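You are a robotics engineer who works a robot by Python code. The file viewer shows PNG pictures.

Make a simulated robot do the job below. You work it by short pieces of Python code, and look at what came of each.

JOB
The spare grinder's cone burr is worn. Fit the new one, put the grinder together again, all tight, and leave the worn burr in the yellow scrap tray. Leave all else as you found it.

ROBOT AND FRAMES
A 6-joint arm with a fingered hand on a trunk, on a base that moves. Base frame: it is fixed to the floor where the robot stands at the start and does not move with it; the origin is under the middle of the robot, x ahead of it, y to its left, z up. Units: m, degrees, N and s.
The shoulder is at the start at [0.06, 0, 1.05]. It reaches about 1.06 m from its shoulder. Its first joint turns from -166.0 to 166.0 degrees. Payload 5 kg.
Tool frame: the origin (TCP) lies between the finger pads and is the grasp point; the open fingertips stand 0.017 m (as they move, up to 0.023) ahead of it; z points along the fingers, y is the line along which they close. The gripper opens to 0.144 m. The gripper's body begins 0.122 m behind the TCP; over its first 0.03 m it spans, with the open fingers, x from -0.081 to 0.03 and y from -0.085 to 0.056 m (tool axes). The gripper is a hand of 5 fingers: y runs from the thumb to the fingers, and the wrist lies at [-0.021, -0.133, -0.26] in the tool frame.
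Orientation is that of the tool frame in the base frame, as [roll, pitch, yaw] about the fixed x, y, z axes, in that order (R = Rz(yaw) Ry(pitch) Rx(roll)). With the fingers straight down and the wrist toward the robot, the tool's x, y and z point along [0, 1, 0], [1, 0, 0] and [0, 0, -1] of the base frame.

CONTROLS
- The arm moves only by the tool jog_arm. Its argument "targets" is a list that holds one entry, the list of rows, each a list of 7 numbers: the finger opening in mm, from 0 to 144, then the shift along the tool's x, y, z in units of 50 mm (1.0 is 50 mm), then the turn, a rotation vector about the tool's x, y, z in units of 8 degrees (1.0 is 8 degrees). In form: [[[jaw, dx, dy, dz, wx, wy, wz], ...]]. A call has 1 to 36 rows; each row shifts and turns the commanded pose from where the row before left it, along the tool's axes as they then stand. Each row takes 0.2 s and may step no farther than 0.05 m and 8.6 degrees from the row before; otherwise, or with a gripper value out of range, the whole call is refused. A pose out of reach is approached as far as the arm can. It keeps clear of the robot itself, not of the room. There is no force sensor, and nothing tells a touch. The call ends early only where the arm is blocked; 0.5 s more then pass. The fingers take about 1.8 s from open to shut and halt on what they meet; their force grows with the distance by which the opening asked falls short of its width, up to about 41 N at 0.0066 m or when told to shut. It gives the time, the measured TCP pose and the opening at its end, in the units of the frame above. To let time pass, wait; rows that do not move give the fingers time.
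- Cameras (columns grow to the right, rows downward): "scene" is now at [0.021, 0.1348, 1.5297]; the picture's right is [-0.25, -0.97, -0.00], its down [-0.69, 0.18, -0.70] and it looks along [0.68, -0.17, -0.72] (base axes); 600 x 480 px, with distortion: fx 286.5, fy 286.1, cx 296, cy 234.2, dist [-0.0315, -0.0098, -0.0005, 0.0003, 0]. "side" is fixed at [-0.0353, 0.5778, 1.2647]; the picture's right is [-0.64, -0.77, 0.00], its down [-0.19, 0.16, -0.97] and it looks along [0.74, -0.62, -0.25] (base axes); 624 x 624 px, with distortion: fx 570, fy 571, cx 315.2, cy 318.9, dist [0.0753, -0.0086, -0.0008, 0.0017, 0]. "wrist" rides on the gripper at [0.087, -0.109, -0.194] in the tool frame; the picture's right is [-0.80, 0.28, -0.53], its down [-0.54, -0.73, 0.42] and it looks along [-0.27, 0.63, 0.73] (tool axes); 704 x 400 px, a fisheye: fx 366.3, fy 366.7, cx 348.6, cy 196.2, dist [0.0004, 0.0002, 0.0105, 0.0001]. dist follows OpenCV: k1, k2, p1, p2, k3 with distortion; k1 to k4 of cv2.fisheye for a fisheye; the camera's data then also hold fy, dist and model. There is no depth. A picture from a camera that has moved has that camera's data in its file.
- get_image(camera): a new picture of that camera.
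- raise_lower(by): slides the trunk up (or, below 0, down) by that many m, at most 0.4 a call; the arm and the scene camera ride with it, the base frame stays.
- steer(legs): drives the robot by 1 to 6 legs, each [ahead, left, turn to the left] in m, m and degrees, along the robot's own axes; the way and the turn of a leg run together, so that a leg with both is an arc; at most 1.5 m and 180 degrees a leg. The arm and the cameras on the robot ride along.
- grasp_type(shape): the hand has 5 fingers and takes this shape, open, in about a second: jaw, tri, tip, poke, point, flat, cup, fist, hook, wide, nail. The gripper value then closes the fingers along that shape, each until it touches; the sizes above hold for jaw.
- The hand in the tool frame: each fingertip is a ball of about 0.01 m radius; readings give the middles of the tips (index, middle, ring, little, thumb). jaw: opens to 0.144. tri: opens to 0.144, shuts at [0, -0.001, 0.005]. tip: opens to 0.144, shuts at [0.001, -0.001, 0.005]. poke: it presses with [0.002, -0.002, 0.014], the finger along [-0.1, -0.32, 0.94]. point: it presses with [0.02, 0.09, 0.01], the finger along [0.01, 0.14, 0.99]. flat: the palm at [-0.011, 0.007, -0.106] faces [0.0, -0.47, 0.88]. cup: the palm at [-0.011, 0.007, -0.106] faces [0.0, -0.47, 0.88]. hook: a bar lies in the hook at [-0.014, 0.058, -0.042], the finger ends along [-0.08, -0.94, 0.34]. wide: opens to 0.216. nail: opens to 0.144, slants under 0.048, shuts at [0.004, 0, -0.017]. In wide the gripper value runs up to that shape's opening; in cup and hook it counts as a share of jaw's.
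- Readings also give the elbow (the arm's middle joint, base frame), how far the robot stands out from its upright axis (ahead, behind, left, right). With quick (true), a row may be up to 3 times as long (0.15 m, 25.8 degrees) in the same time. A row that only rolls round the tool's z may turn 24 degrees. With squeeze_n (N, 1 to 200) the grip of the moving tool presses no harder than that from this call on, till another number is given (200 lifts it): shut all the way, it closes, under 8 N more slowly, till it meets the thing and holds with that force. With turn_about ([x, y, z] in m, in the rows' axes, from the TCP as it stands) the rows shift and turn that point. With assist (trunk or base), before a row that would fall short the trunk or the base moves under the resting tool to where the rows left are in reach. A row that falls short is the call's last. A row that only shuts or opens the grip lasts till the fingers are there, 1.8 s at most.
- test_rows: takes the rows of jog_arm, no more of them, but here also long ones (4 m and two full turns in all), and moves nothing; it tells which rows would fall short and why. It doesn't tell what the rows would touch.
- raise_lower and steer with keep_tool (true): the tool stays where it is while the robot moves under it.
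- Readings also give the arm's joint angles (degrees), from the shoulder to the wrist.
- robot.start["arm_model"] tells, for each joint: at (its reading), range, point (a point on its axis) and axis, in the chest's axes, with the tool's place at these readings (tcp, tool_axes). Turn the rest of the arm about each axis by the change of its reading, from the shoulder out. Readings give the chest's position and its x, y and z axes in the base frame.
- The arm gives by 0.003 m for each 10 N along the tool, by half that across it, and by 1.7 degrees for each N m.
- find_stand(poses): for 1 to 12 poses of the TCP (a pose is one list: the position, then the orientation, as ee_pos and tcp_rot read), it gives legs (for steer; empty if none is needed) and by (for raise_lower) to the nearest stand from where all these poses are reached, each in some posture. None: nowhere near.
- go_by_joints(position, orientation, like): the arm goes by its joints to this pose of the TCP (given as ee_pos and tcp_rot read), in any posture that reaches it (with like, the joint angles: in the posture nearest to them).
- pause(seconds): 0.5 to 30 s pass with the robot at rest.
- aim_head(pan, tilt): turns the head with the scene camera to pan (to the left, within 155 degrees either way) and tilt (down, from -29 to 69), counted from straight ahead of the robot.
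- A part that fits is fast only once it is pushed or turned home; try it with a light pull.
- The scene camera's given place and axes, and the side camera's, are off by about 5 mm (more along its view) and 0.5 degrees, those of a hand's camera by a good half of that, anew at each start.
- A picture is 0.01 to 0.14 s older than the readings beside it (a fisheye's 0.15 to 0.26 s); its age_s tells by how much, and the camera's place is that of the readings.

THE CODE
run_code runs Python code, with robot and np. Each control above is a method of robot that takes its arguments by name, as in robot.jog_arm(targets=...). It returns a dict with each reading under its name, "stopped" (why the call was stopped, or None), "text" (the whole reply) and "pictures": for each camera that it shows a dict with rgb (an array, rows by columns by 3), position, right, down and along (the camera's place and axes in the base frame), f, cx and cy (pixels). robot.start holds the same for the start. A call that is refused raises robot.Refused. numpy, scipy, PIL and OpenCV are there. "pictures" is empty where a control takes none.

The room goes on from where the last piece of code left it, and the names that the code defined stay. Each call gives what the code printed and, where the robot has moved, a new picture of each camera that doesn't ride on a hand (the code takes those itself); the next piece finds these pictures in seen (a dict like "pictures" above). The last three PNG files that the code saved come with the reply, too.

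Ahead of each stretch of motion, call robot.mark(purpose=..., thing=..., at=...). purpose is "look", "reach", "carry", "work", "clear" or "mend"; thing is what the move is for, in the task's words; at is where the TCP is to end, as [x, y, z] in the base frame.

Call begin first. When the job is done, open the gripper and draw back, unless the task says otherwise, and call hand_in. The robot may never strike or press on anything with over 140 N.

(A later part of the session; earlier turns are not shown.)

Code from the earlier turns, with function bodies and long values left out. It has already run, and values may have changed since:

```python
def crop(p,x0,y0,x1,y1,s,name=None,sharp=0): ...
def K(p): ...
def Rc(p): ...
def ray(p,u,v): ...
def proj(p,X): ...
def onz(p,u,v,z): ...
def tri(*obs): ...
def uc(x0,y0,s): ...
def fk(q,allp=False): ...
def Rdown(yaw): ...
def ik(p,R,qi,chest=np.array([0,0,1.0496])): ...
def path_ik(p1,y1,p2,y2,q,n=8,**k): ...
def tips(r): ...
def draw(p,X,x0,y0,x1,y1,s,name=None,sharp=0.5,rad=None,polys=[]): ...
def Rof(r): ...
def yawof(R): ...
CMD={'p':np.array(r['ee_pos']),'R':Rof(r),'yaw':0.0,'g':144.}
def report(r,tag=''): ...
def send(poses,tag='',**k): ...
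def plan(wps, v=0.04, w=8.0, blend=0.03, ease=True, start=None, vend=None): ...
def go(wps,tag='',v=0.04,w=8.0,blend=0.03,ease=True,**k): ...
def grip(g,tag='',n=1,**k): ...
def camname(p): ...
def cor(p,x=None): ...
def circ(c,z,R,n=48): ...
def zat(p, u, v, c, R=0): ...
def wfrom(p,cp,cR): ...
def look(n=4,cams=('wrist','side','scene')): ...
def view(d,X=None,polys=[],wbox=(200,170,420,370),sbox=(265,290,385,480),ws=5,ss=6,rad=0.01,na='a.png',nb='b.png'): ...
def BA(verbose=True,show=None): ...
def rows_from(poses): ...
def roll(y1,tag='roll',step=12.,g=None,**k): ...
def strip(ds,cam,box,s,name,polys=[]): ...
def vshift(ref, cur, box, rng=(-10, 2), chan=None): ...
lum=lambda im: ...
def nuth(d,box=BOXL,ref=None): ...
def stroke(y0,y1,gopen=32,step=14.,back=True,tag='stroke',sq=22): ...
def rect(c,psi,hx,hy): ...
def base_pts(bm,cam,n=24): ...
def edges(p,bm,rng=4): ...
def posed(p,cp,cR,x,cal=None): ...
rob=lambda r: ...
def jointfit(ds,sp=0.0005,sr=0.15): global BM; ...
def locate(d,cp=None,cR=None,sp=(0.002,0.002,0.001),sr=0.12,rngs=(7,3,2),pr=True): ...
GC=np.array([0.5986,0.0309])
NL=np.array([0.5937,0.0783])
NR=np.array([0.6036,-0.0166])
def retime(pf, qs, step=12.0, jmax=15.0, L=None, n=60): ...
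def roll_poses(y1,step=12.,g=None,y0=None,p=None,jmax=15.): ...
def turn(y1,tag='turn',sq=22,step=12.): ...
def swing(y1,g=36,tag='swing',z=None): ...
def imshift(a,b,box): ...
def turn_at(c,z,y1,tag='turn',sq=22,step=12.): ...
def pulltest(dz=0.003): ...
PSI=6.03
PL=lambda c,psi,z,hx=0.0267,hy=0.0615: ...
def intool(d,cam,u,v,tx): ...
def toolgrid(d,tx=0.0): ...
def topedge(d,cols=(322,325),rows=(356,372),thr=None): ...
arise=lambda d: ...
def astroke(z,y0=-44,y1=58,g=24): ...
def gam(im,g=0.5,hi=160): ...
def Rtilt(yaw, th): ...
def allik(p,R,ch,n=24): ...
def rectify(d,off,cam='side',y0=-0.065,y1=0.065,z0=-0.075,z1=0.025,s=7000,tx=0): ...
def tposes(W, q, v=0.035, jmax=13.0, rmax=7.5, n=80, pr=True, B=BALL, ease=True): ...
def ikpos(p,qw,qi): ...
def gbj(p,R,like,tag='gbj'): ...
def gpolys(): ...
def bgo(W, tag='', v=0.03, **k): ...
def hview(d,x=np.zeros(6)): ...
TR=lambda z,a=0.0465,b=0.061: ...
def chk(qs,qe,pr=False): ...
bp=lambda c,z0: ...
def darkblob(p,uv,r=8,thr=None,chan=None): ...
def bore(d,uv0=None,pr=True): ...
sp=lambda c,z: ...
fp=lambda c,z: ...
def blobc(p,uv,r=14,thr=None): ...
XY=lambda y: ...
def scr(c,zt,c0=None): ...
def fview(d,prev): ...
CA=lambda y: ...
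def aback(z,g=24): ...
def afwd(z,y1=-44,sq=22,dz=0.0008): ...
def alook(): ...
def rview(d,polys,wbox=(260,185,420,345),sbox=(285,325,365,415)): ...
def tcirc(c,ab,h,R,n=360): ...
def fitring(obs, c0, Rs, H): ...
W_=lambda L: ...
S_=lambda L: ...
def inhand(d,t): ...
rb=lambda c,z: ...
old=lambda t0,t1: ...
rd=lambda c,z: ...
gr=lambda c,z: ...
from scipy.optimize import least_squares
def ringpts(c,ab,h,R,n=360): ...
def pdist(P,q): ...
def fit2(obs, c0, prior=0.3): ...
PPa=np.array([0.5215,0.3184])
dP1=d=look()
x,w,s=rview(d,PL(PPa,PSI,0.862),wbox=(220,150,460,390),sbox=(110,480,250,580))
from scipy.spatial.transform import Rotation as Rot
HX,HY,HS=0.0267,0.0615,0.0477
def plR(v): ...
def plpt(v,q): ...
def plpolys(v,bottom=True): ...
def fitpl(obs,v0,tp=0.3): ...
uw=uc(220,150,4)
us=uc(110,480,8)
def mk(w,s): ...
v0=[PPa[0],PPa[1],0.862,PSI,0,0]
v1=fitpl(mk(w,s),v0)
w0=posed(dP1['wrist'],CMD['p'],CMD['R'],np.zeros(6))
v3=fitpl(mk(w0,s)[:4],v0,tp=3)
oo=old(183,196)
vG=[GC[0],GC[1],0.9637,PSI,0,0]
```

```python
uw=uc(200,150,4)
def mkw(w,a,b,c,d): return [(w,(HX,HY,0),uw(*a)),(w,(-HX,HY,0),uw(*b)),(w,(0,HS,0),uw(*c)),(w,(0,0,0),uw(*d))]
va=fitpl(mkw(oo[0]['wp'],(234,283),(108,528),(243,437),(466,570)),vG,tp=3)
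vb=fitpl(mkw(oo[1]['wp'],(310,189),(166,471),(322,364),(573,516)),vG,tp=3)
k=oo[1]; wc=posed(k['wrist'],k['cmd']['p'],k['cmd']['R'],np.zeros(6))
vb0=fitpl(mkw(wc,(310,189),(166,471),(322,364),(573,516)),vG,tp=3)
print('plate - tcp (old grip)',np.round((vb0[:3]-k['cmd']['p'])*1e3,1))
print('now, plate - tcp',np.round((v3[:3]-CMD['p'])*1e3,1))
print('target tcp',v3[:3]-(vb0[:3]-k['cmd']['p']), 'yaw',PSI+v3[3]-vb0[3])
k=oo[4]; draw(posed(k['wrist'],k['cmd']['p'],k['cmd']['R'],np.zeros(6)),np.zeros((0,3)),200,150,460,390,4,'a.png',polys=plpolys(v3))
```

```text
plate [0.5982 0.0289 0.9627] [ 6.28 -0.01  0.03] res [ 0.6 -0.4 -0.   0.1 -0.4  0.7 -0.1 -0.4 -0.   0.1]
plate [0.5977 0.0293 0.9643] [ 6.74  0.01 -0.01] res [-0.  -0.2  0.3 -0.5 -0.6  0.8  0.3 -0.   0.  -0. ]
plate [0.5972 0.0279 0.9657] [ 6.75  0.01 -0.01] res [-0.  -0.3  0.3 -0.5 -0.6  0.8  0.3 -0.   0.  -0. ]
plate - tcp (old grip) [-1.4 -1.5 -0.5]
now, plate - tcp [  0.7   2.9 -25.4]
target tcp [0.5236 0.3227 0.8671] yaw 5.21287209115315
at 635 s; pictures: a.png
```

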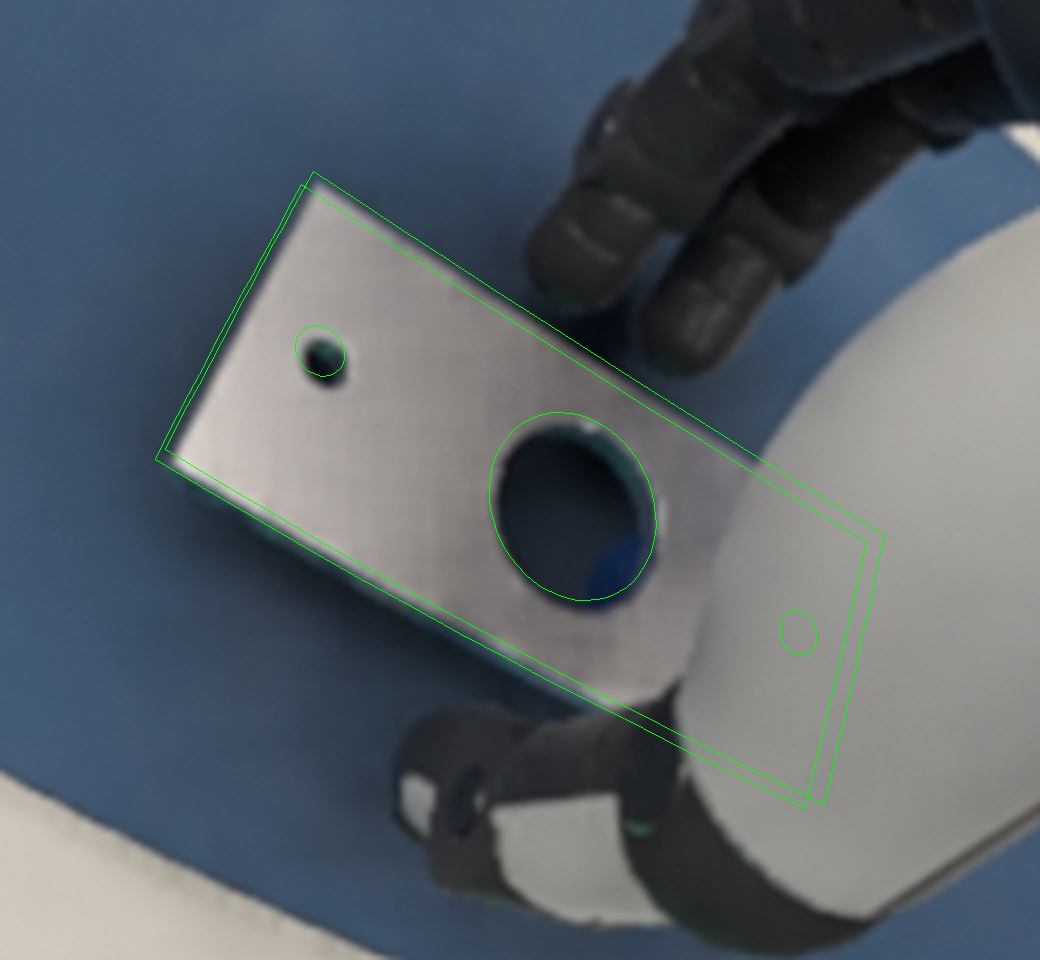

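```python
r=go([((0.5230,0.3208,0.8665),PSI,68)],'down',v=0.012)
dP2=d=look(cams=('wrist','side'))
w=posed(d['wrist'],CMD['p'],CMD['R'],np.zeros(6))
vexp=np.r_[CMD['p']+np.array([-1.4,0,-0.5])*1e-3,PSI,0,0]
draw(w,np.zeros((0,3)),200,150,460,390,4,'a.png',polys=plpolys(vexp))
crop(d['side'],110,460,250,580,8,'b.png')
```

```text
down t 636.4 pos [0.5252, 0.3191, 0.8661] yaw 6.1 err mm [ 2.2 -1.7 -0.4] deg [-0.   0.1  0.1] w 66.3 tips [[11.7, 43.3, 6.3], [-13.2, 44.5, 5.4], [-0.3, -43.7, 4.4]] q [-40.4, 3.8, 0.0, 116.4, -47.7, 39.2, 51.2]
at 636 s; pictures: scene, side, a.png, b.png
```

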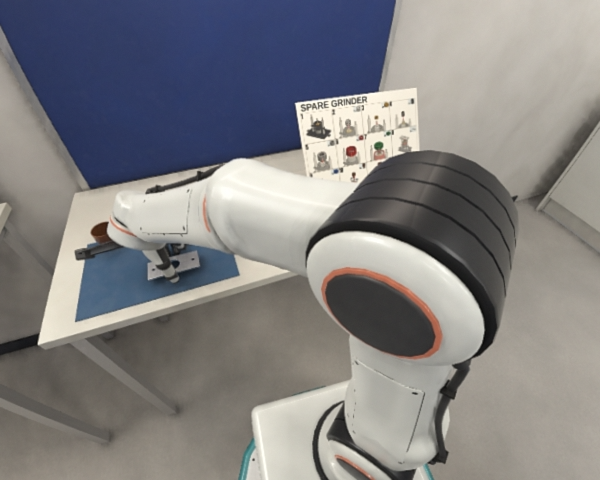

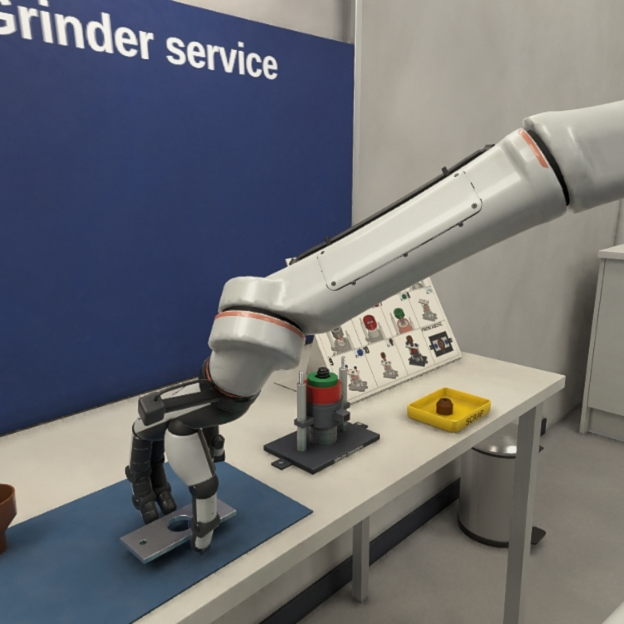

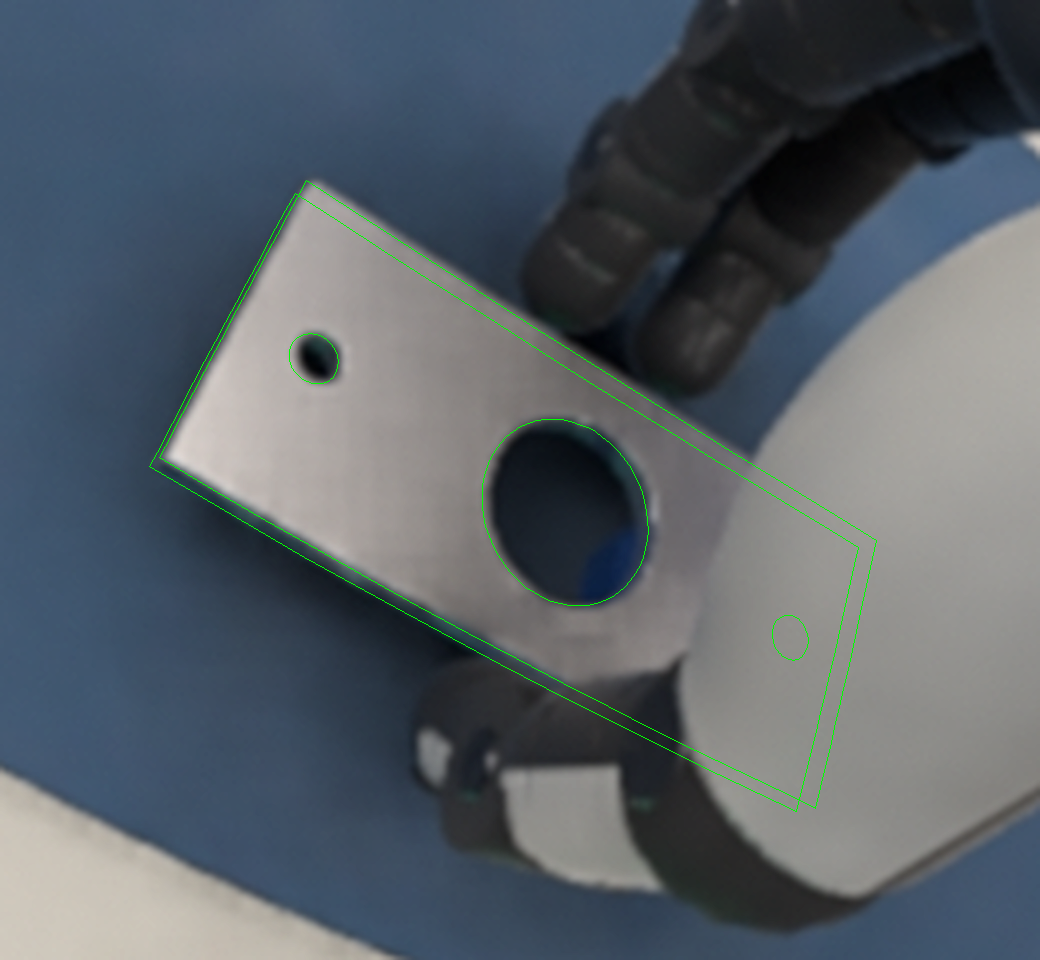

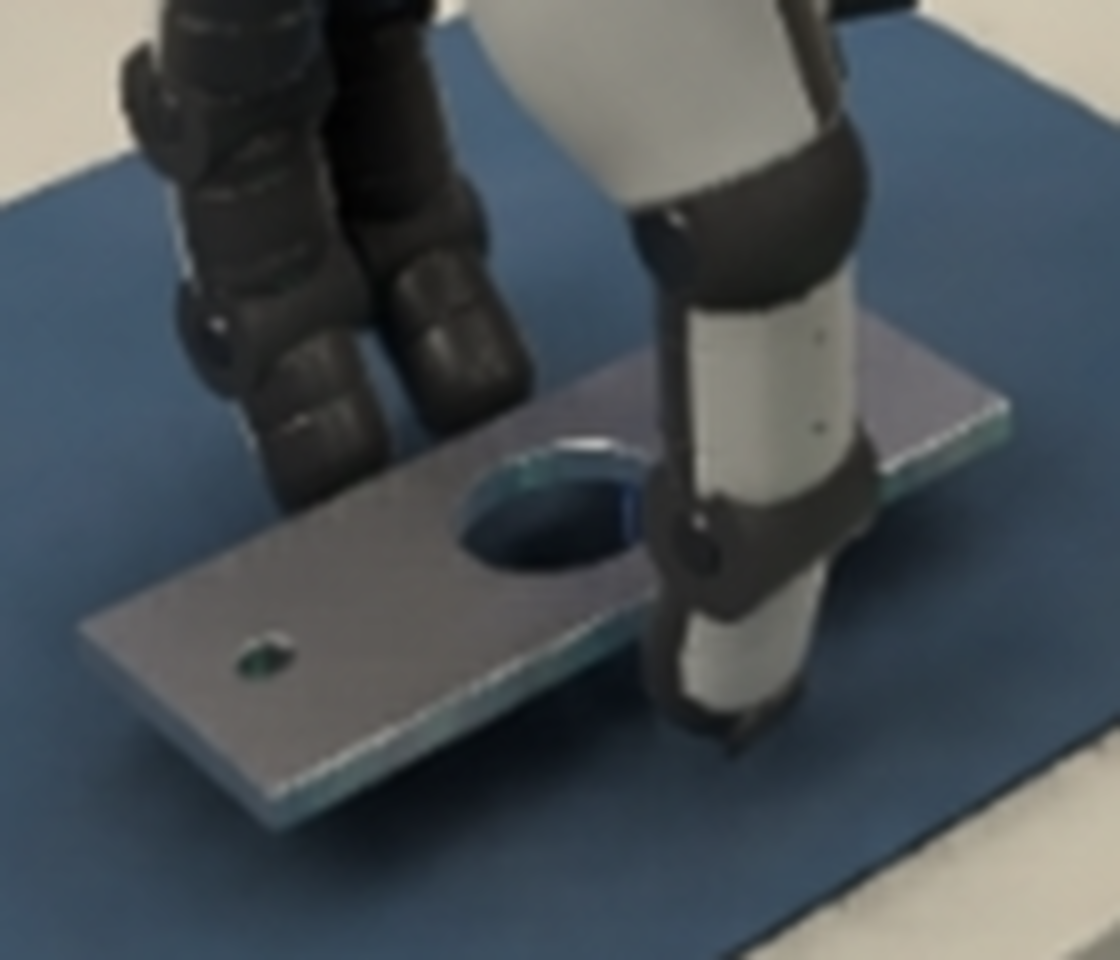

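```python
r=grip(0,'close',squeeze_n=20)
dP3=d=look(cams=('wrist','side'))
w=posed(d['wrist'],CMD['p'],CMD['R'],np.zeros(6))
draw(w,np.zeros((0,3)),200,150,460,390,4,'a.png',polys=plpolys(vexp))
crop(d['side'],110,460,250,580,8,'b.png')
```

```text
close t 638.5 pos [0.5238, 0.3188, 0.8647] yaw 6.1 err mm [ 0.8 -2.  -1.8] deg [-0.   0.1  0.1] w 48.0 tips [[11.6, 34.0, 6.2], [-12.6, 34.3, 5.0], [1.2, -36.3, 4.0]] q [-40.4, 3.7, 0.0, 116.6, -47.8, 39.1, 51.4]
at 639 s; pictures: scene, side, a.png, b.png
```

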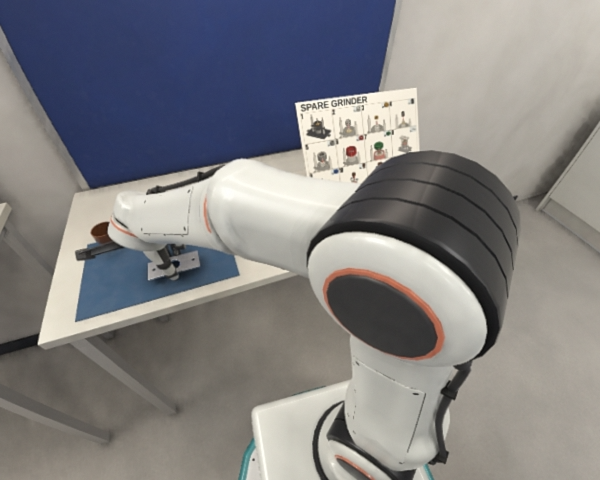

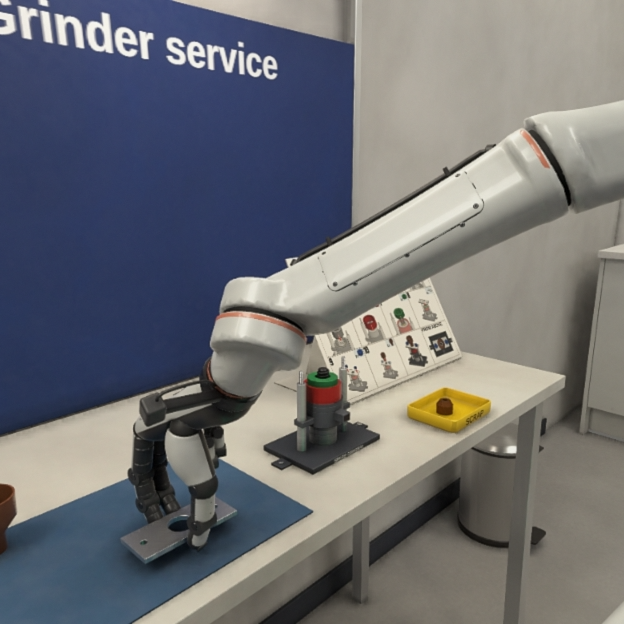

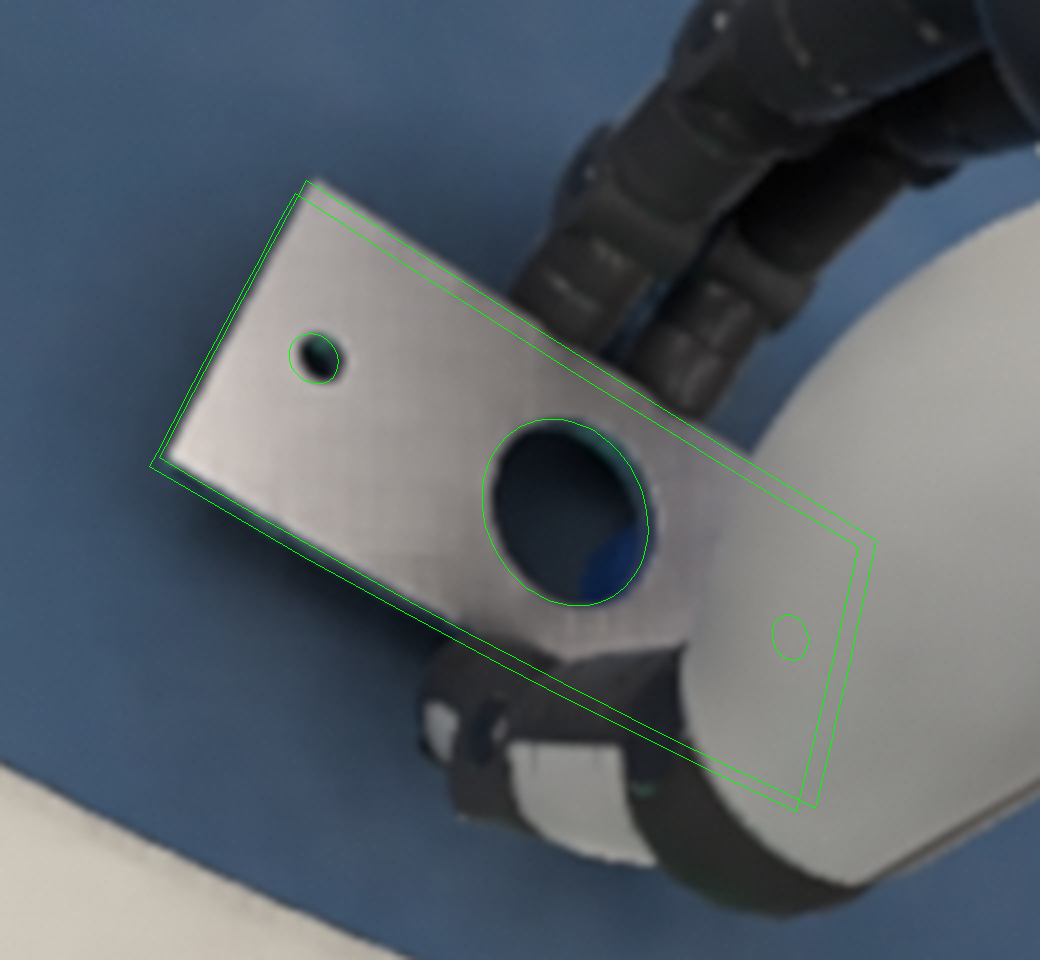

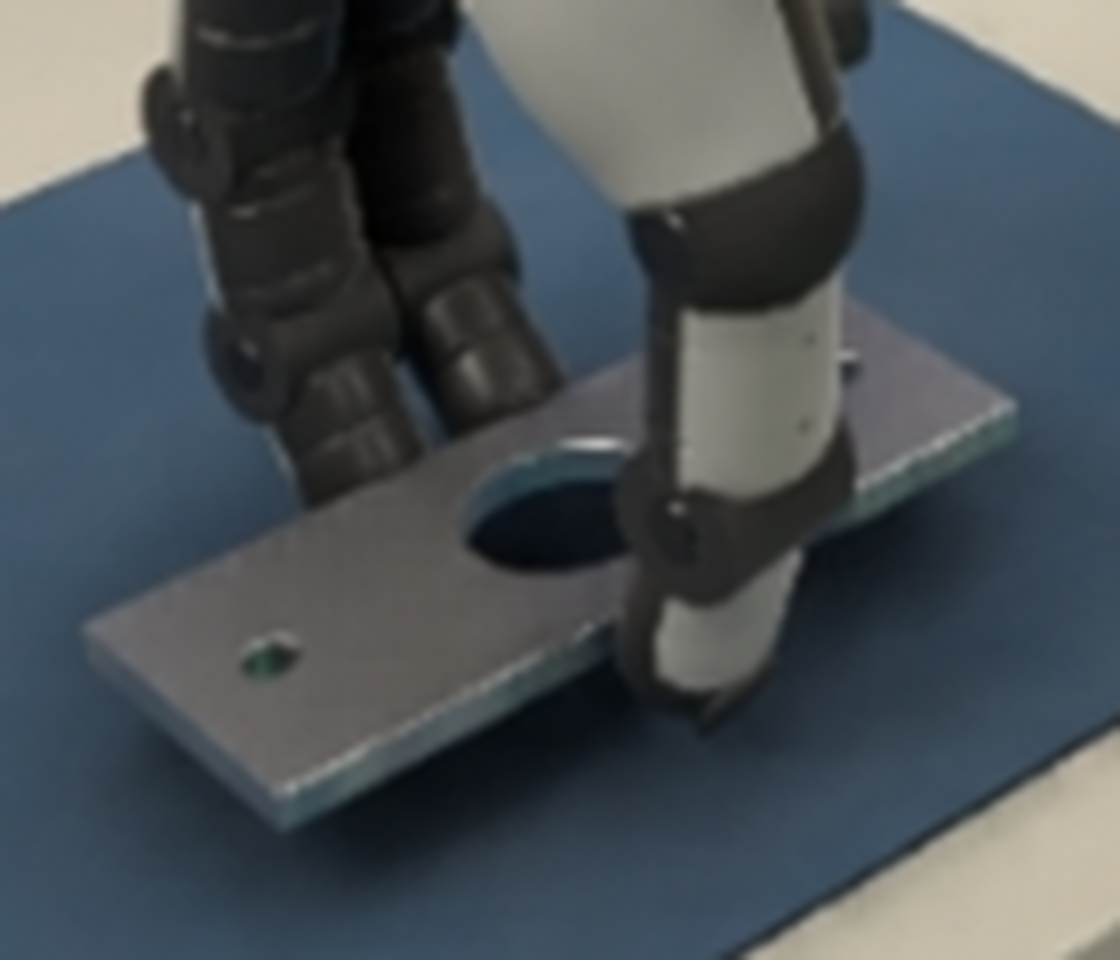

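```python
robot.mark(purpose="carry",thing="plate",at=[0.5986,0.0298,0.966])
r=go([((0.5230,0.3208,0.878),PSI,0)],'lift plate',v=0.006)
r=go([((0.5230,0.3208,0.92),PSI,0),((0.56,0.20,1.025),PSI,0),((0.5982,0.0294,1.025),PSI,0),((0.5982,0.0294,0.9905),PSI,0)],'carry plate',v=0.035)
dP4=d=look()
x=locate(d); w=posed(d['wrist'],CMD['p'],CMD['R'],x); s=d['side']
vexp=np.r_[CMD['p']+x[:3]+np.array([-0.4,-0.8,-0.5])*1e-3,PSI,0,0]
draw(w,np.zeros((0,3)),200,150,460,390,4,'a.png',polys=plpolys(vexp))
draw(s,np.zeros((0,3)),275,325,370,415,11,'b.png',polys=plpolys(vexp))
```

```text
lift plate t 639.5 pos [0.5242, 0.3205, 0.8786] yaw 6.1 err mm [ 1.2 -0.3  0.6] deg [-0.   0.   0.1] w 48.0 tips [[11.6, 34.0, 6.2], [-12.6, 34.3, 5.0], [1.2, -36.3, 4.0]] q [-40.5, 2.9, 0.0, 115.6, -46.7, 40.9, 49.1] 
carry plate t 643.4 pos [0.5974, 0.0276, 0.99] yaw 6.1 err mm [-0.8 -1.8 -0.5] deg [-0.   0.1  0.1] w 48.0 tips [[12.3, 34.4, 4.5], [-12.6, 33.3, 4.5], [0.2, -35.0, 4.0]] q [1.1, -6.6, 0.0, 109.7, -5.6, 47.0, -23.0] 
loc off mm [-1.3 -1.2 -1.8] deg [ 0.05 -0.02 -0.04] sides [11  5 18 24] med px 0.18 sd [0.3 0.3 0.4]
at 643 s; pictures: scene, side, a.png, b.png
```

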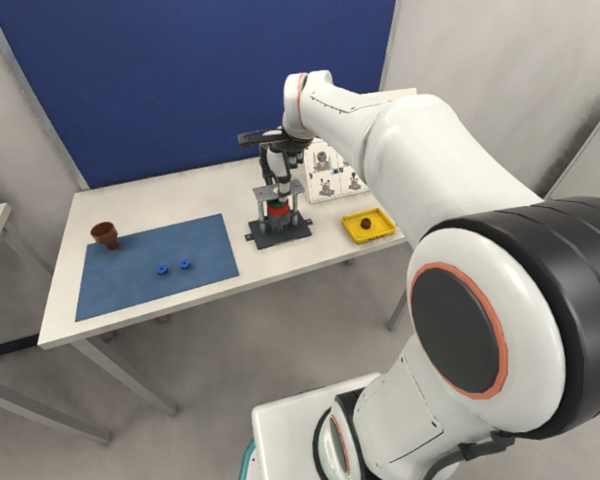

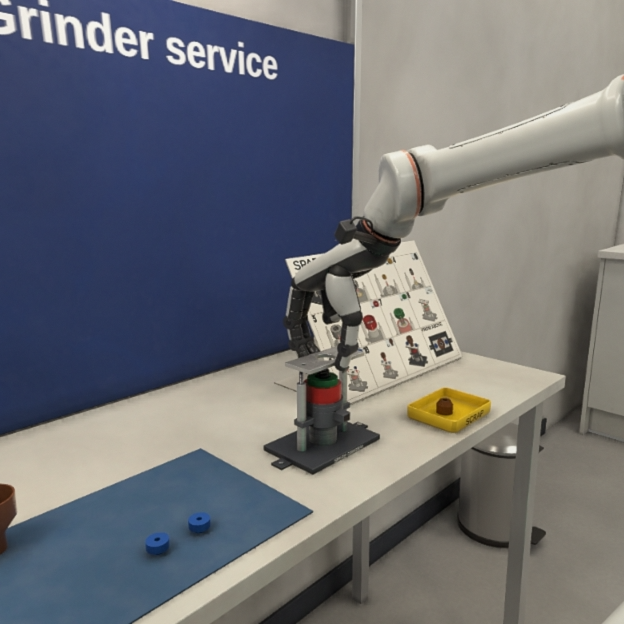

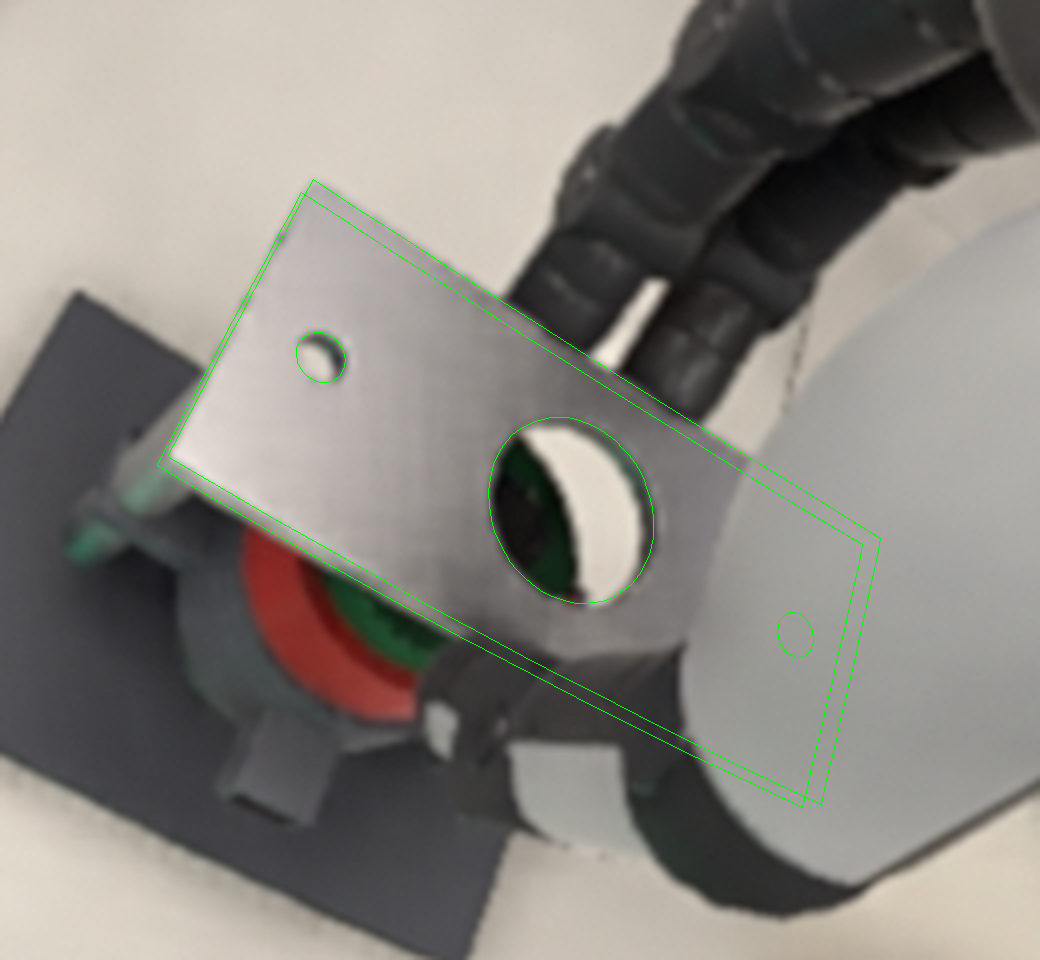

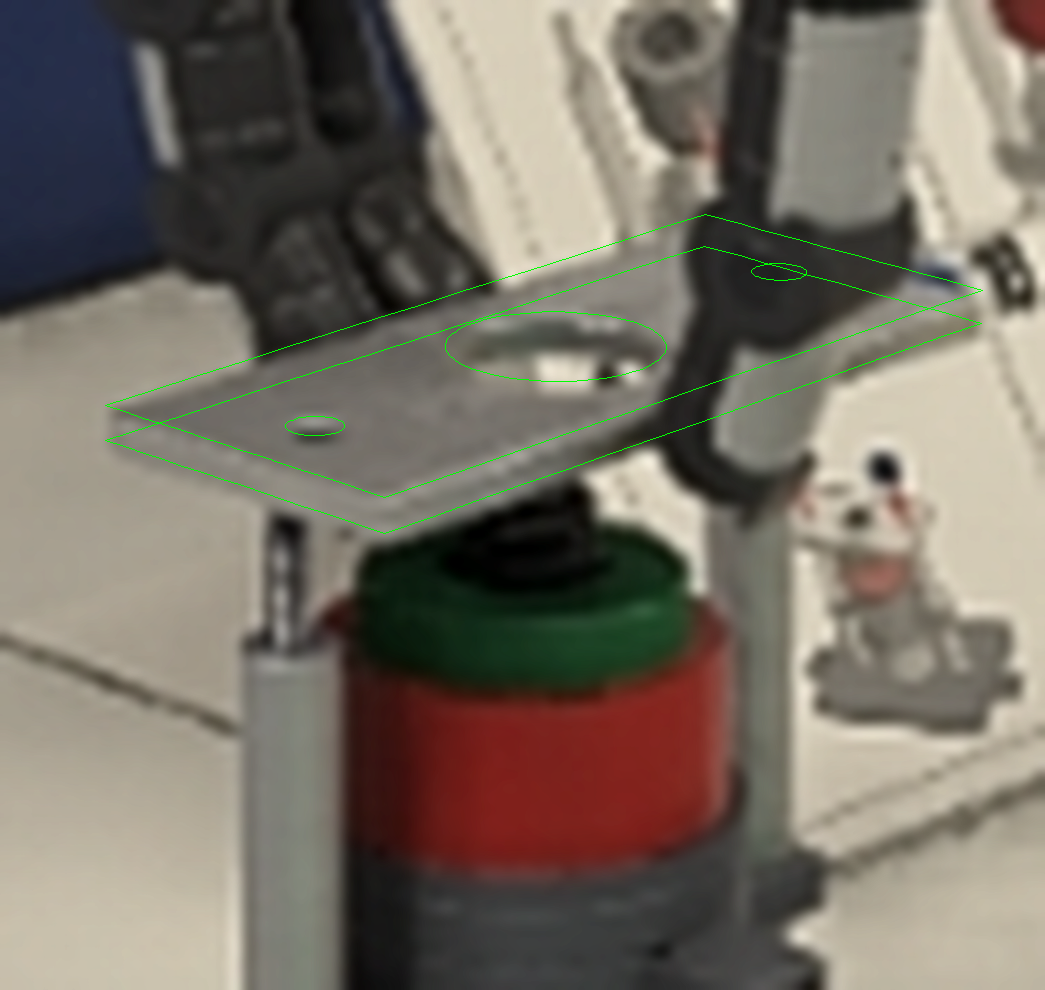

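```python
r=go([((0.6002,0.0325,0.9885),PSI,0)],'align plate',v=0.003)
dP5=d=look()
x=locate(d); w=posed(d['wrist'],CMD['p'],CMD['R'],x); s=d['side']
vexp=np.r_[CMD['p']+x[:3]+np.array([-0.4,-0.8,-0.5])*1e-3,PSI,0,0]; print(vexp)
studs=[np.array([[q[0],q[1],z] for z in np.linspace(0.9587,0.99,10)]) for q in (NL,NR)]+[ringpts((q[0],q[1],0.978),(0,0),0,0.003) for q in (NL,NR)]
draw(w,np.zeros((0,3)),230,185,380,315,7,'a.png',polys=plpolys(vexp)+studs)
draw(s,np.zeros((0,3)),275,325,370,415,11,'b.png',polys=plpolys(vexp)+studs)
crop(d['scene'],245,175,315,225,14,'c.png')
```

```text
align plate t 644.1 pos [0.6007, 0.0311, 0.9899] yaw 6.1 err mm [ 0.5 -1.4  1.4] deg [-0.   0.1  0.1] w 48.2 tips [[12.3, 34.4, 4.5], [-12.6, 33.3, 4.5], [0.2, -35.0, 4.0]] q [0.7, -6.2, 0.0, 109.4, -6.0, 46.8, -22.3] 
loc off mm [-1.8 -1.3 -1.3] deg [ 0.04 -0.01 -0.05] sides [ 9  5 16 24] med px 0.13 sd [0.3 0.3 0.4]
[0.598  0.0304 0.9867 6.03   0.     0.    ]
at 644 s; pictures: scene, side, a.png, b.png, c.png
```

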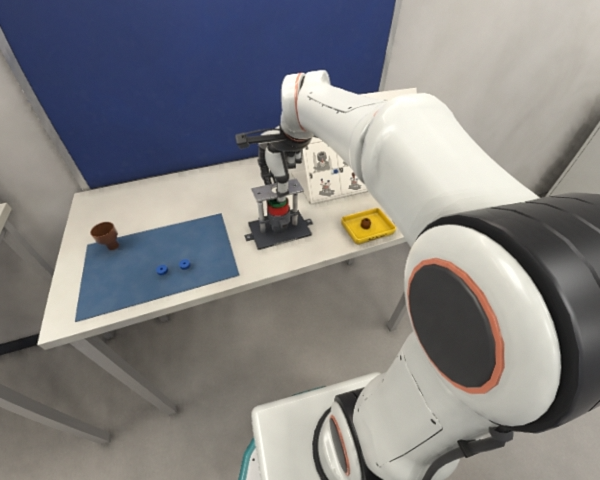

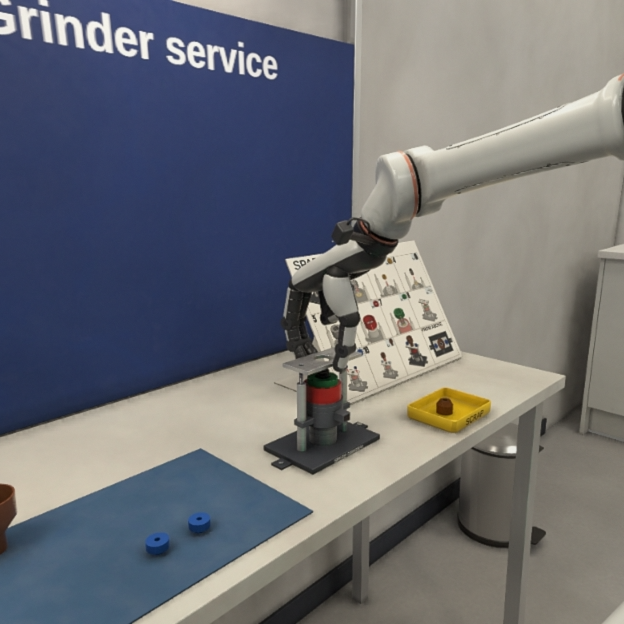

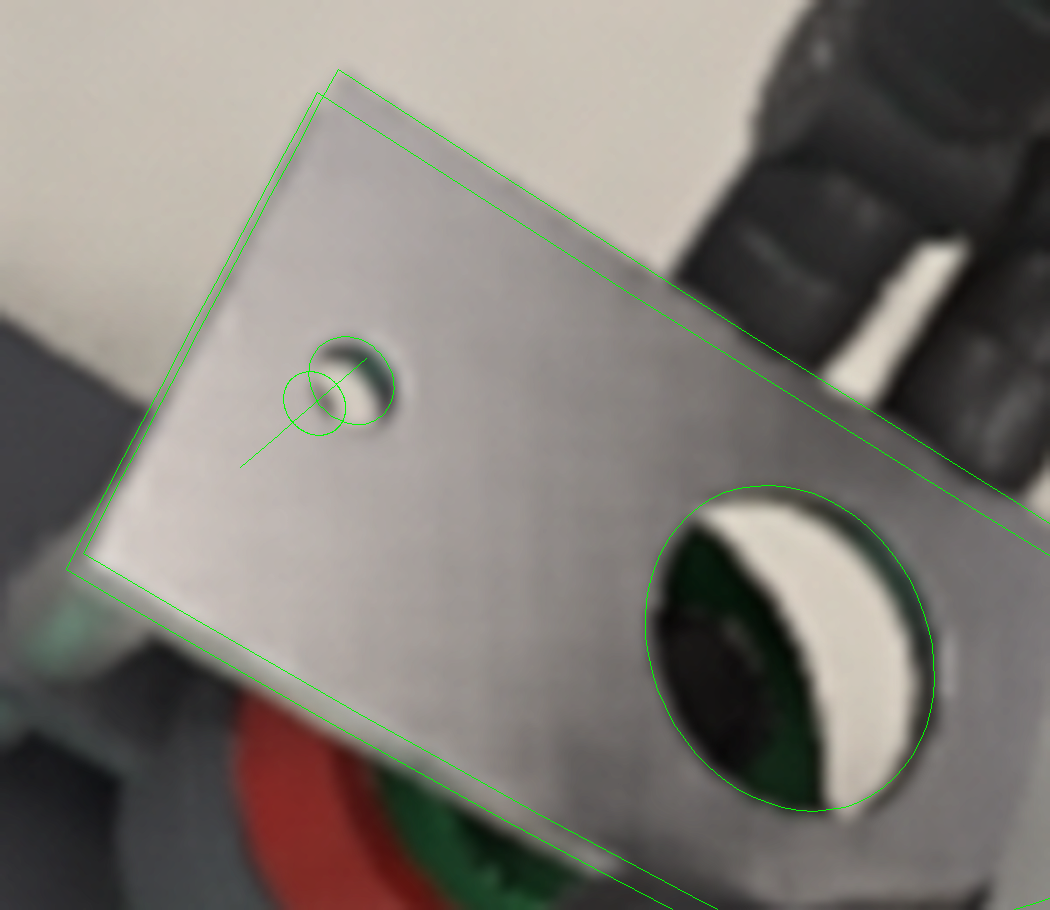

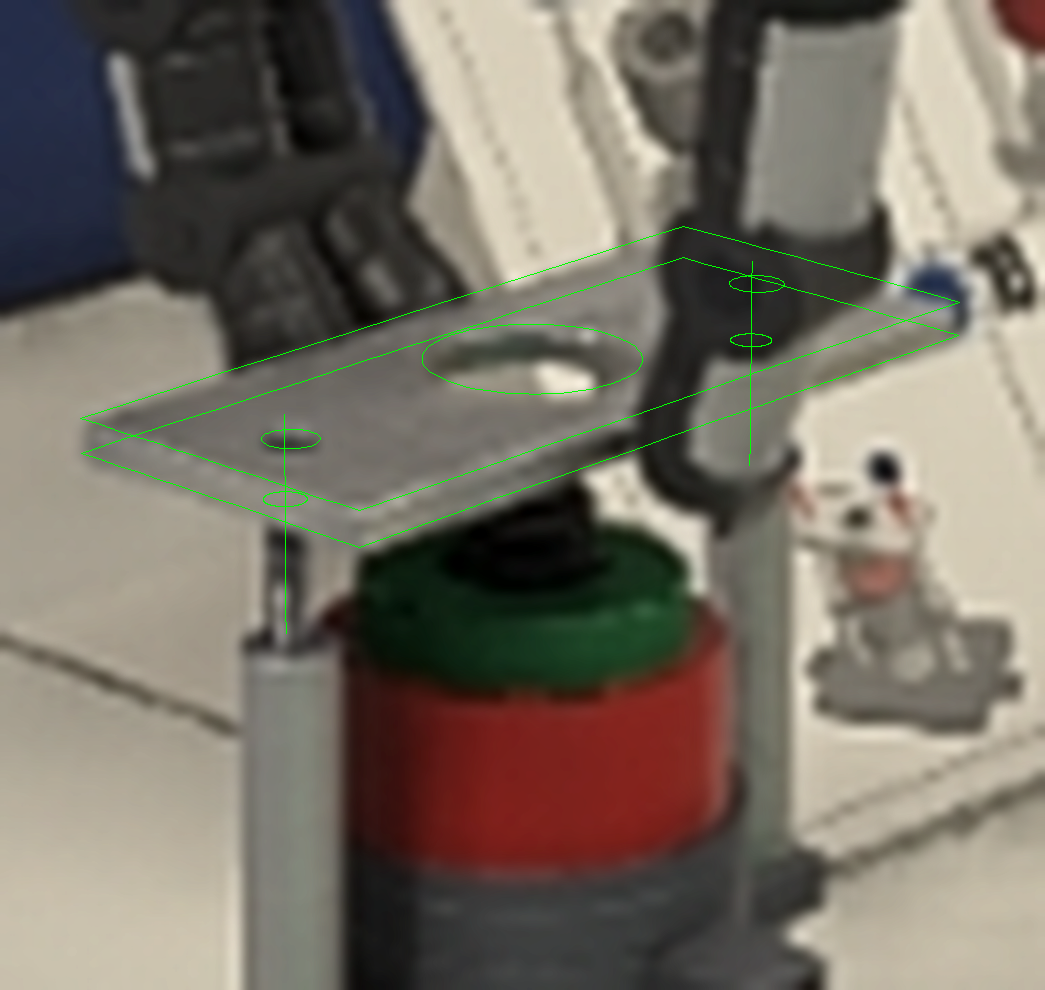

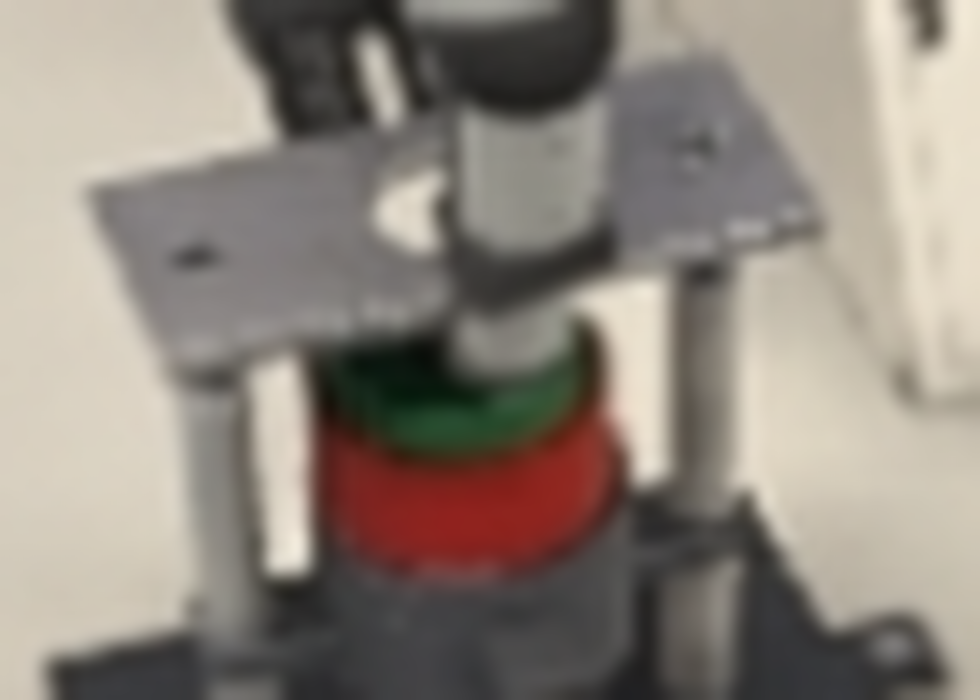

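```python
r=go([((0.6008,0.0329,0.9865),PSI,0),((0.6008,0.0329,0.9790),PSI,0)],'enter plate',v=0.002,blend=0.001)
dP6=d=look()
x=locate(d); w=posed(d['wrist'],CMD['p'],CMD['R'],x); s=d['side']
vexp=np.r_[CMD['p']+x[:3]+np.array([-0.4,-0.8,-0.5])*1e-3,PSI,0,0]; print(vexp)
draw(w,np.zeros((0,3)),230,185,380,315,7,'a.png',polys=plpolys(vexp)+studs)
draw(s,np.zeros((0,3)),275,325,370,415,11,'b.png',polys=plpolys(vexp)+studs)
crop(d['scene'],245,175,315,225,14,'c.png')
```

```text
enter plate t 645.8 pos [0.6027, 0.0319, 0.9794] yaw 6.1 err mm [ 1.9 -1.   0.4] deg [-0.   0.1  0.1] w 48.0 tips [[12.3, 34.4, 4.5], [-12.6, 33.3, 4.5], [-0.3, -36.1, 4.2]] q [0.6, -5.7, 0.0, 110.2, -5.4, 45.3, -22.0] 
loc off mm [-0.4 -0.1 -0.9] deg [ 0.06 -0.02 -0.05] sides [ 8  4 18 23] med px 0.16 sd [0.3 0.3 0.4]
[0.6    0.032  0.9776 6.03   0.     0.    ]
at 646 s; pictures: scene, side, a.png, b.png, c.png
```

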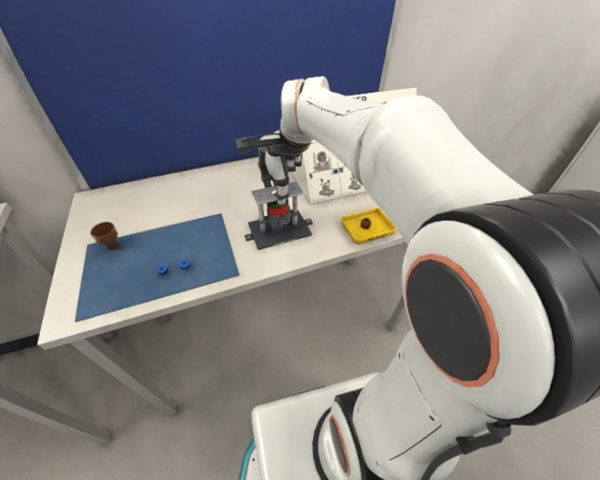

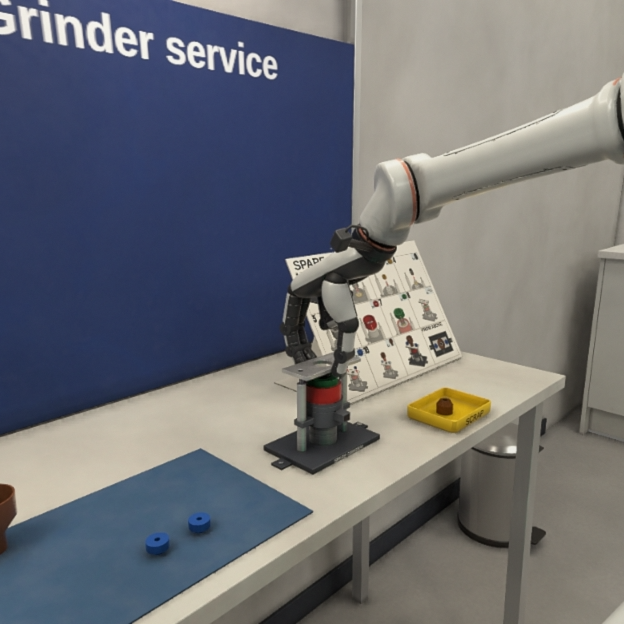

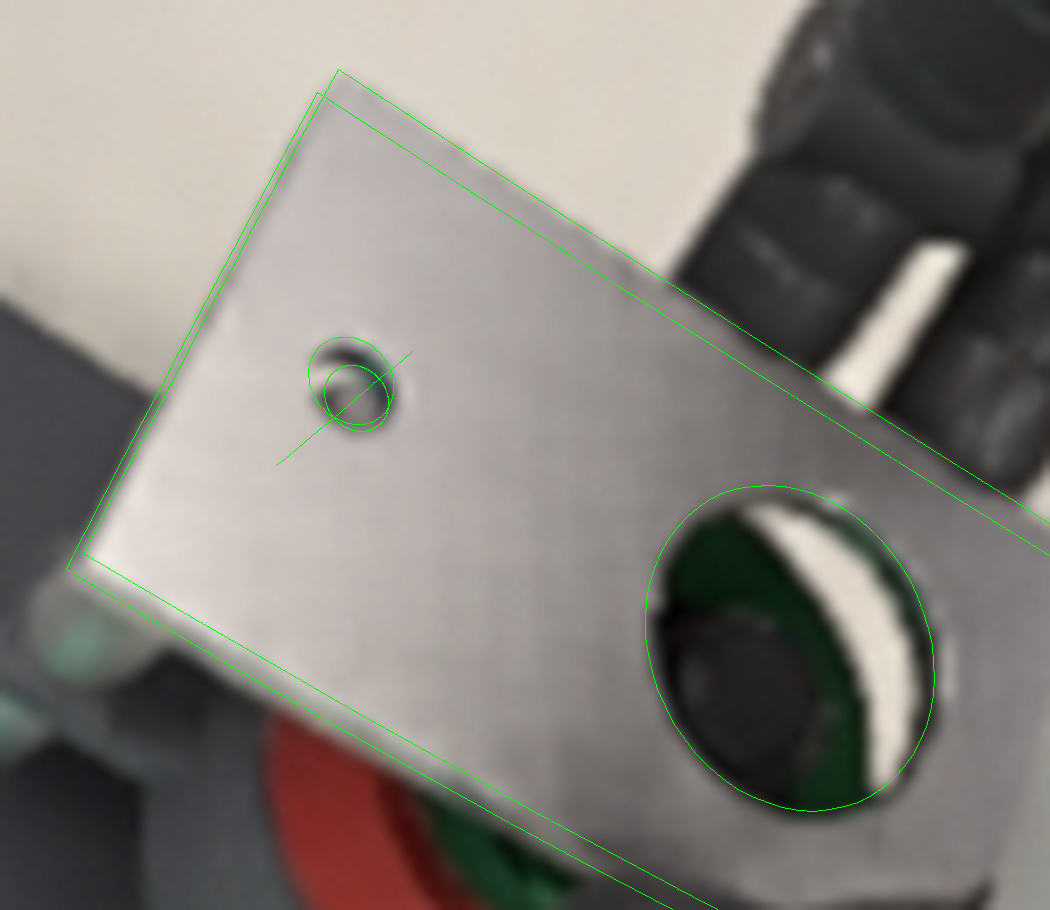

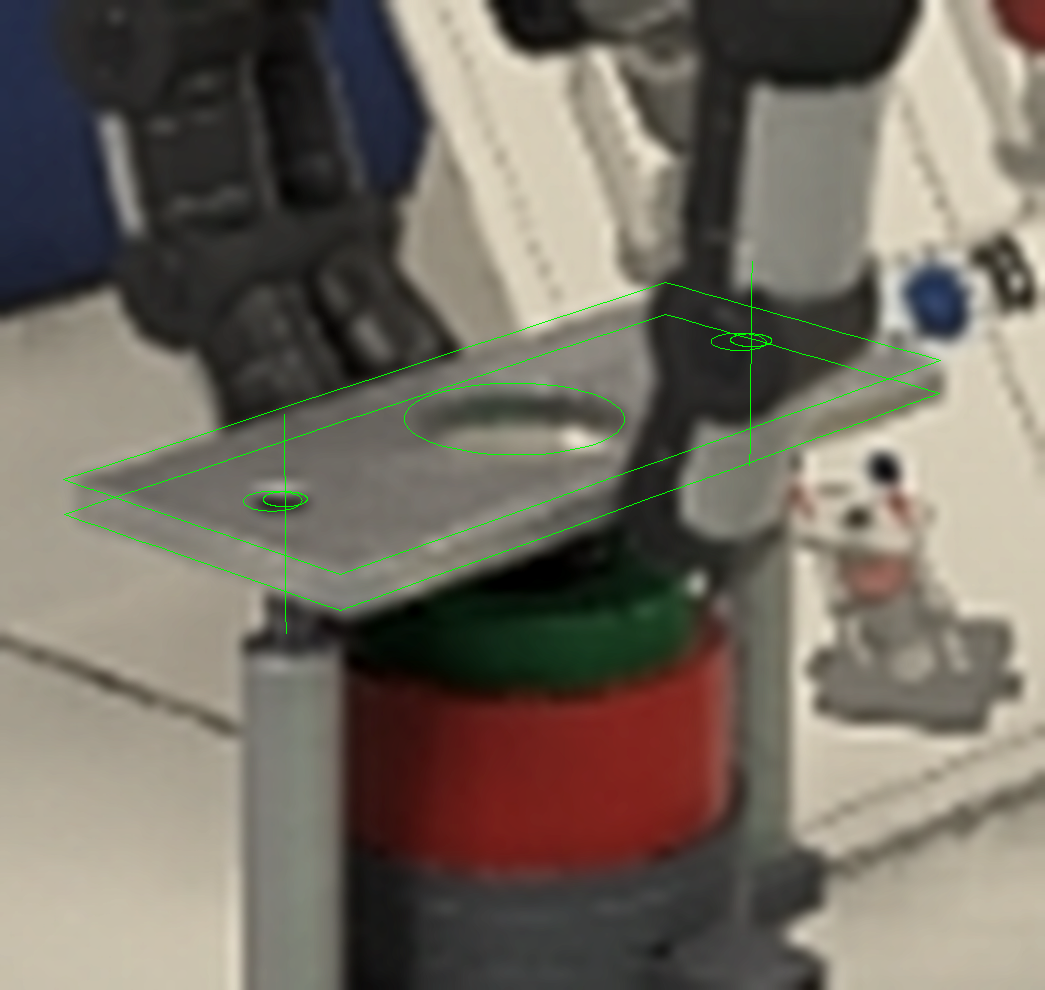

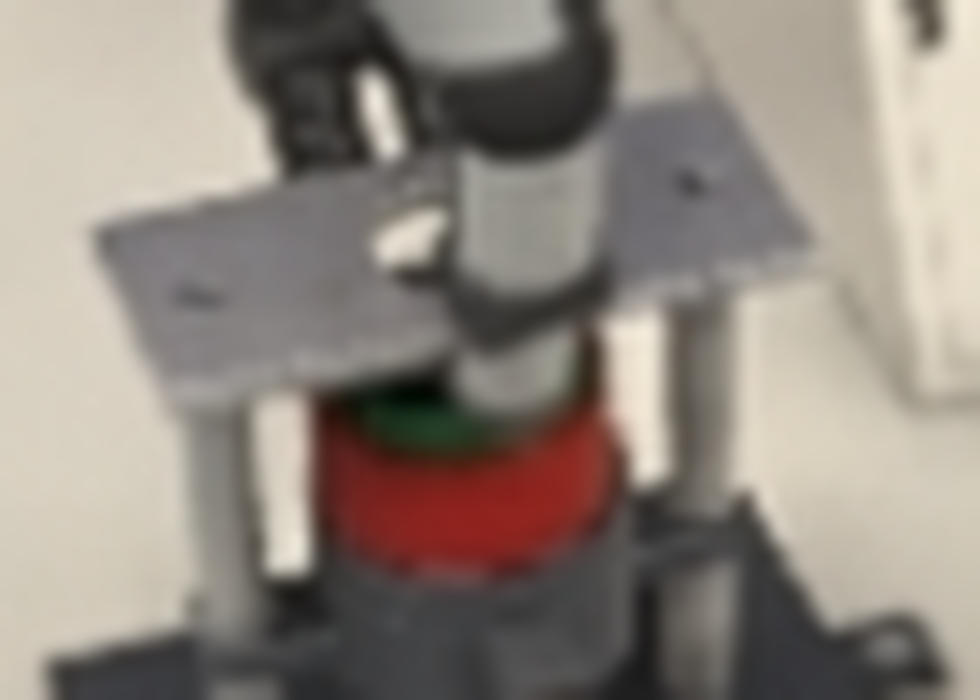

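```python
r=go([((0.6000,0.0322,0.9655),PSI,0)],'seat plate',v=0.003)
dP7=d=look()
x=locate(d); w=posed(d['wrist'],CMD['p'],CMD['R'],x); s=d['side']
vexp=np.r_[CMD['p']+x[:3]+np.array([-0.4,-0.8,-0.5])*1e-3,PSI,0,0]; print(vexp)
draw(w,np.zeros((0,3)),230,185,380,315,7,'a.png',polys=plpolys(vexp)+studs)
strip([oo[1],d],'side',(278,345,368,410),7,'b.png')
strip([oo[1],d],'scene',(245,175,315,225),9,'c.png')
```

```text
seat plate t 647.4 pos [0.6021, 0.0308, 0.9671] yaw 6.1 err mm [ 2.1 -1.4  1.6] deg [0.1 0.1 0.1] w 47.2 tips [[13.0, 33.2, 5.6], [-12.6, 33.3, 4.5], [1.1, -35.7, 4.2]] q [0.7, -5.4, 0.0, 111.9, -4.3, 43.0, -21.9] 
loc off mm [ 0.5  0.  -1.3] deg [ 0.04 -0.02 -0.02] sides [ 8  4 18 22] med px 0.17 sd [0.3 0.3 0.4]
[0.6001 0.0314 0.9637 6.03   0.     0.    ]
at 647 s; pictures: scene, side, a.png, b.png, c.png
```

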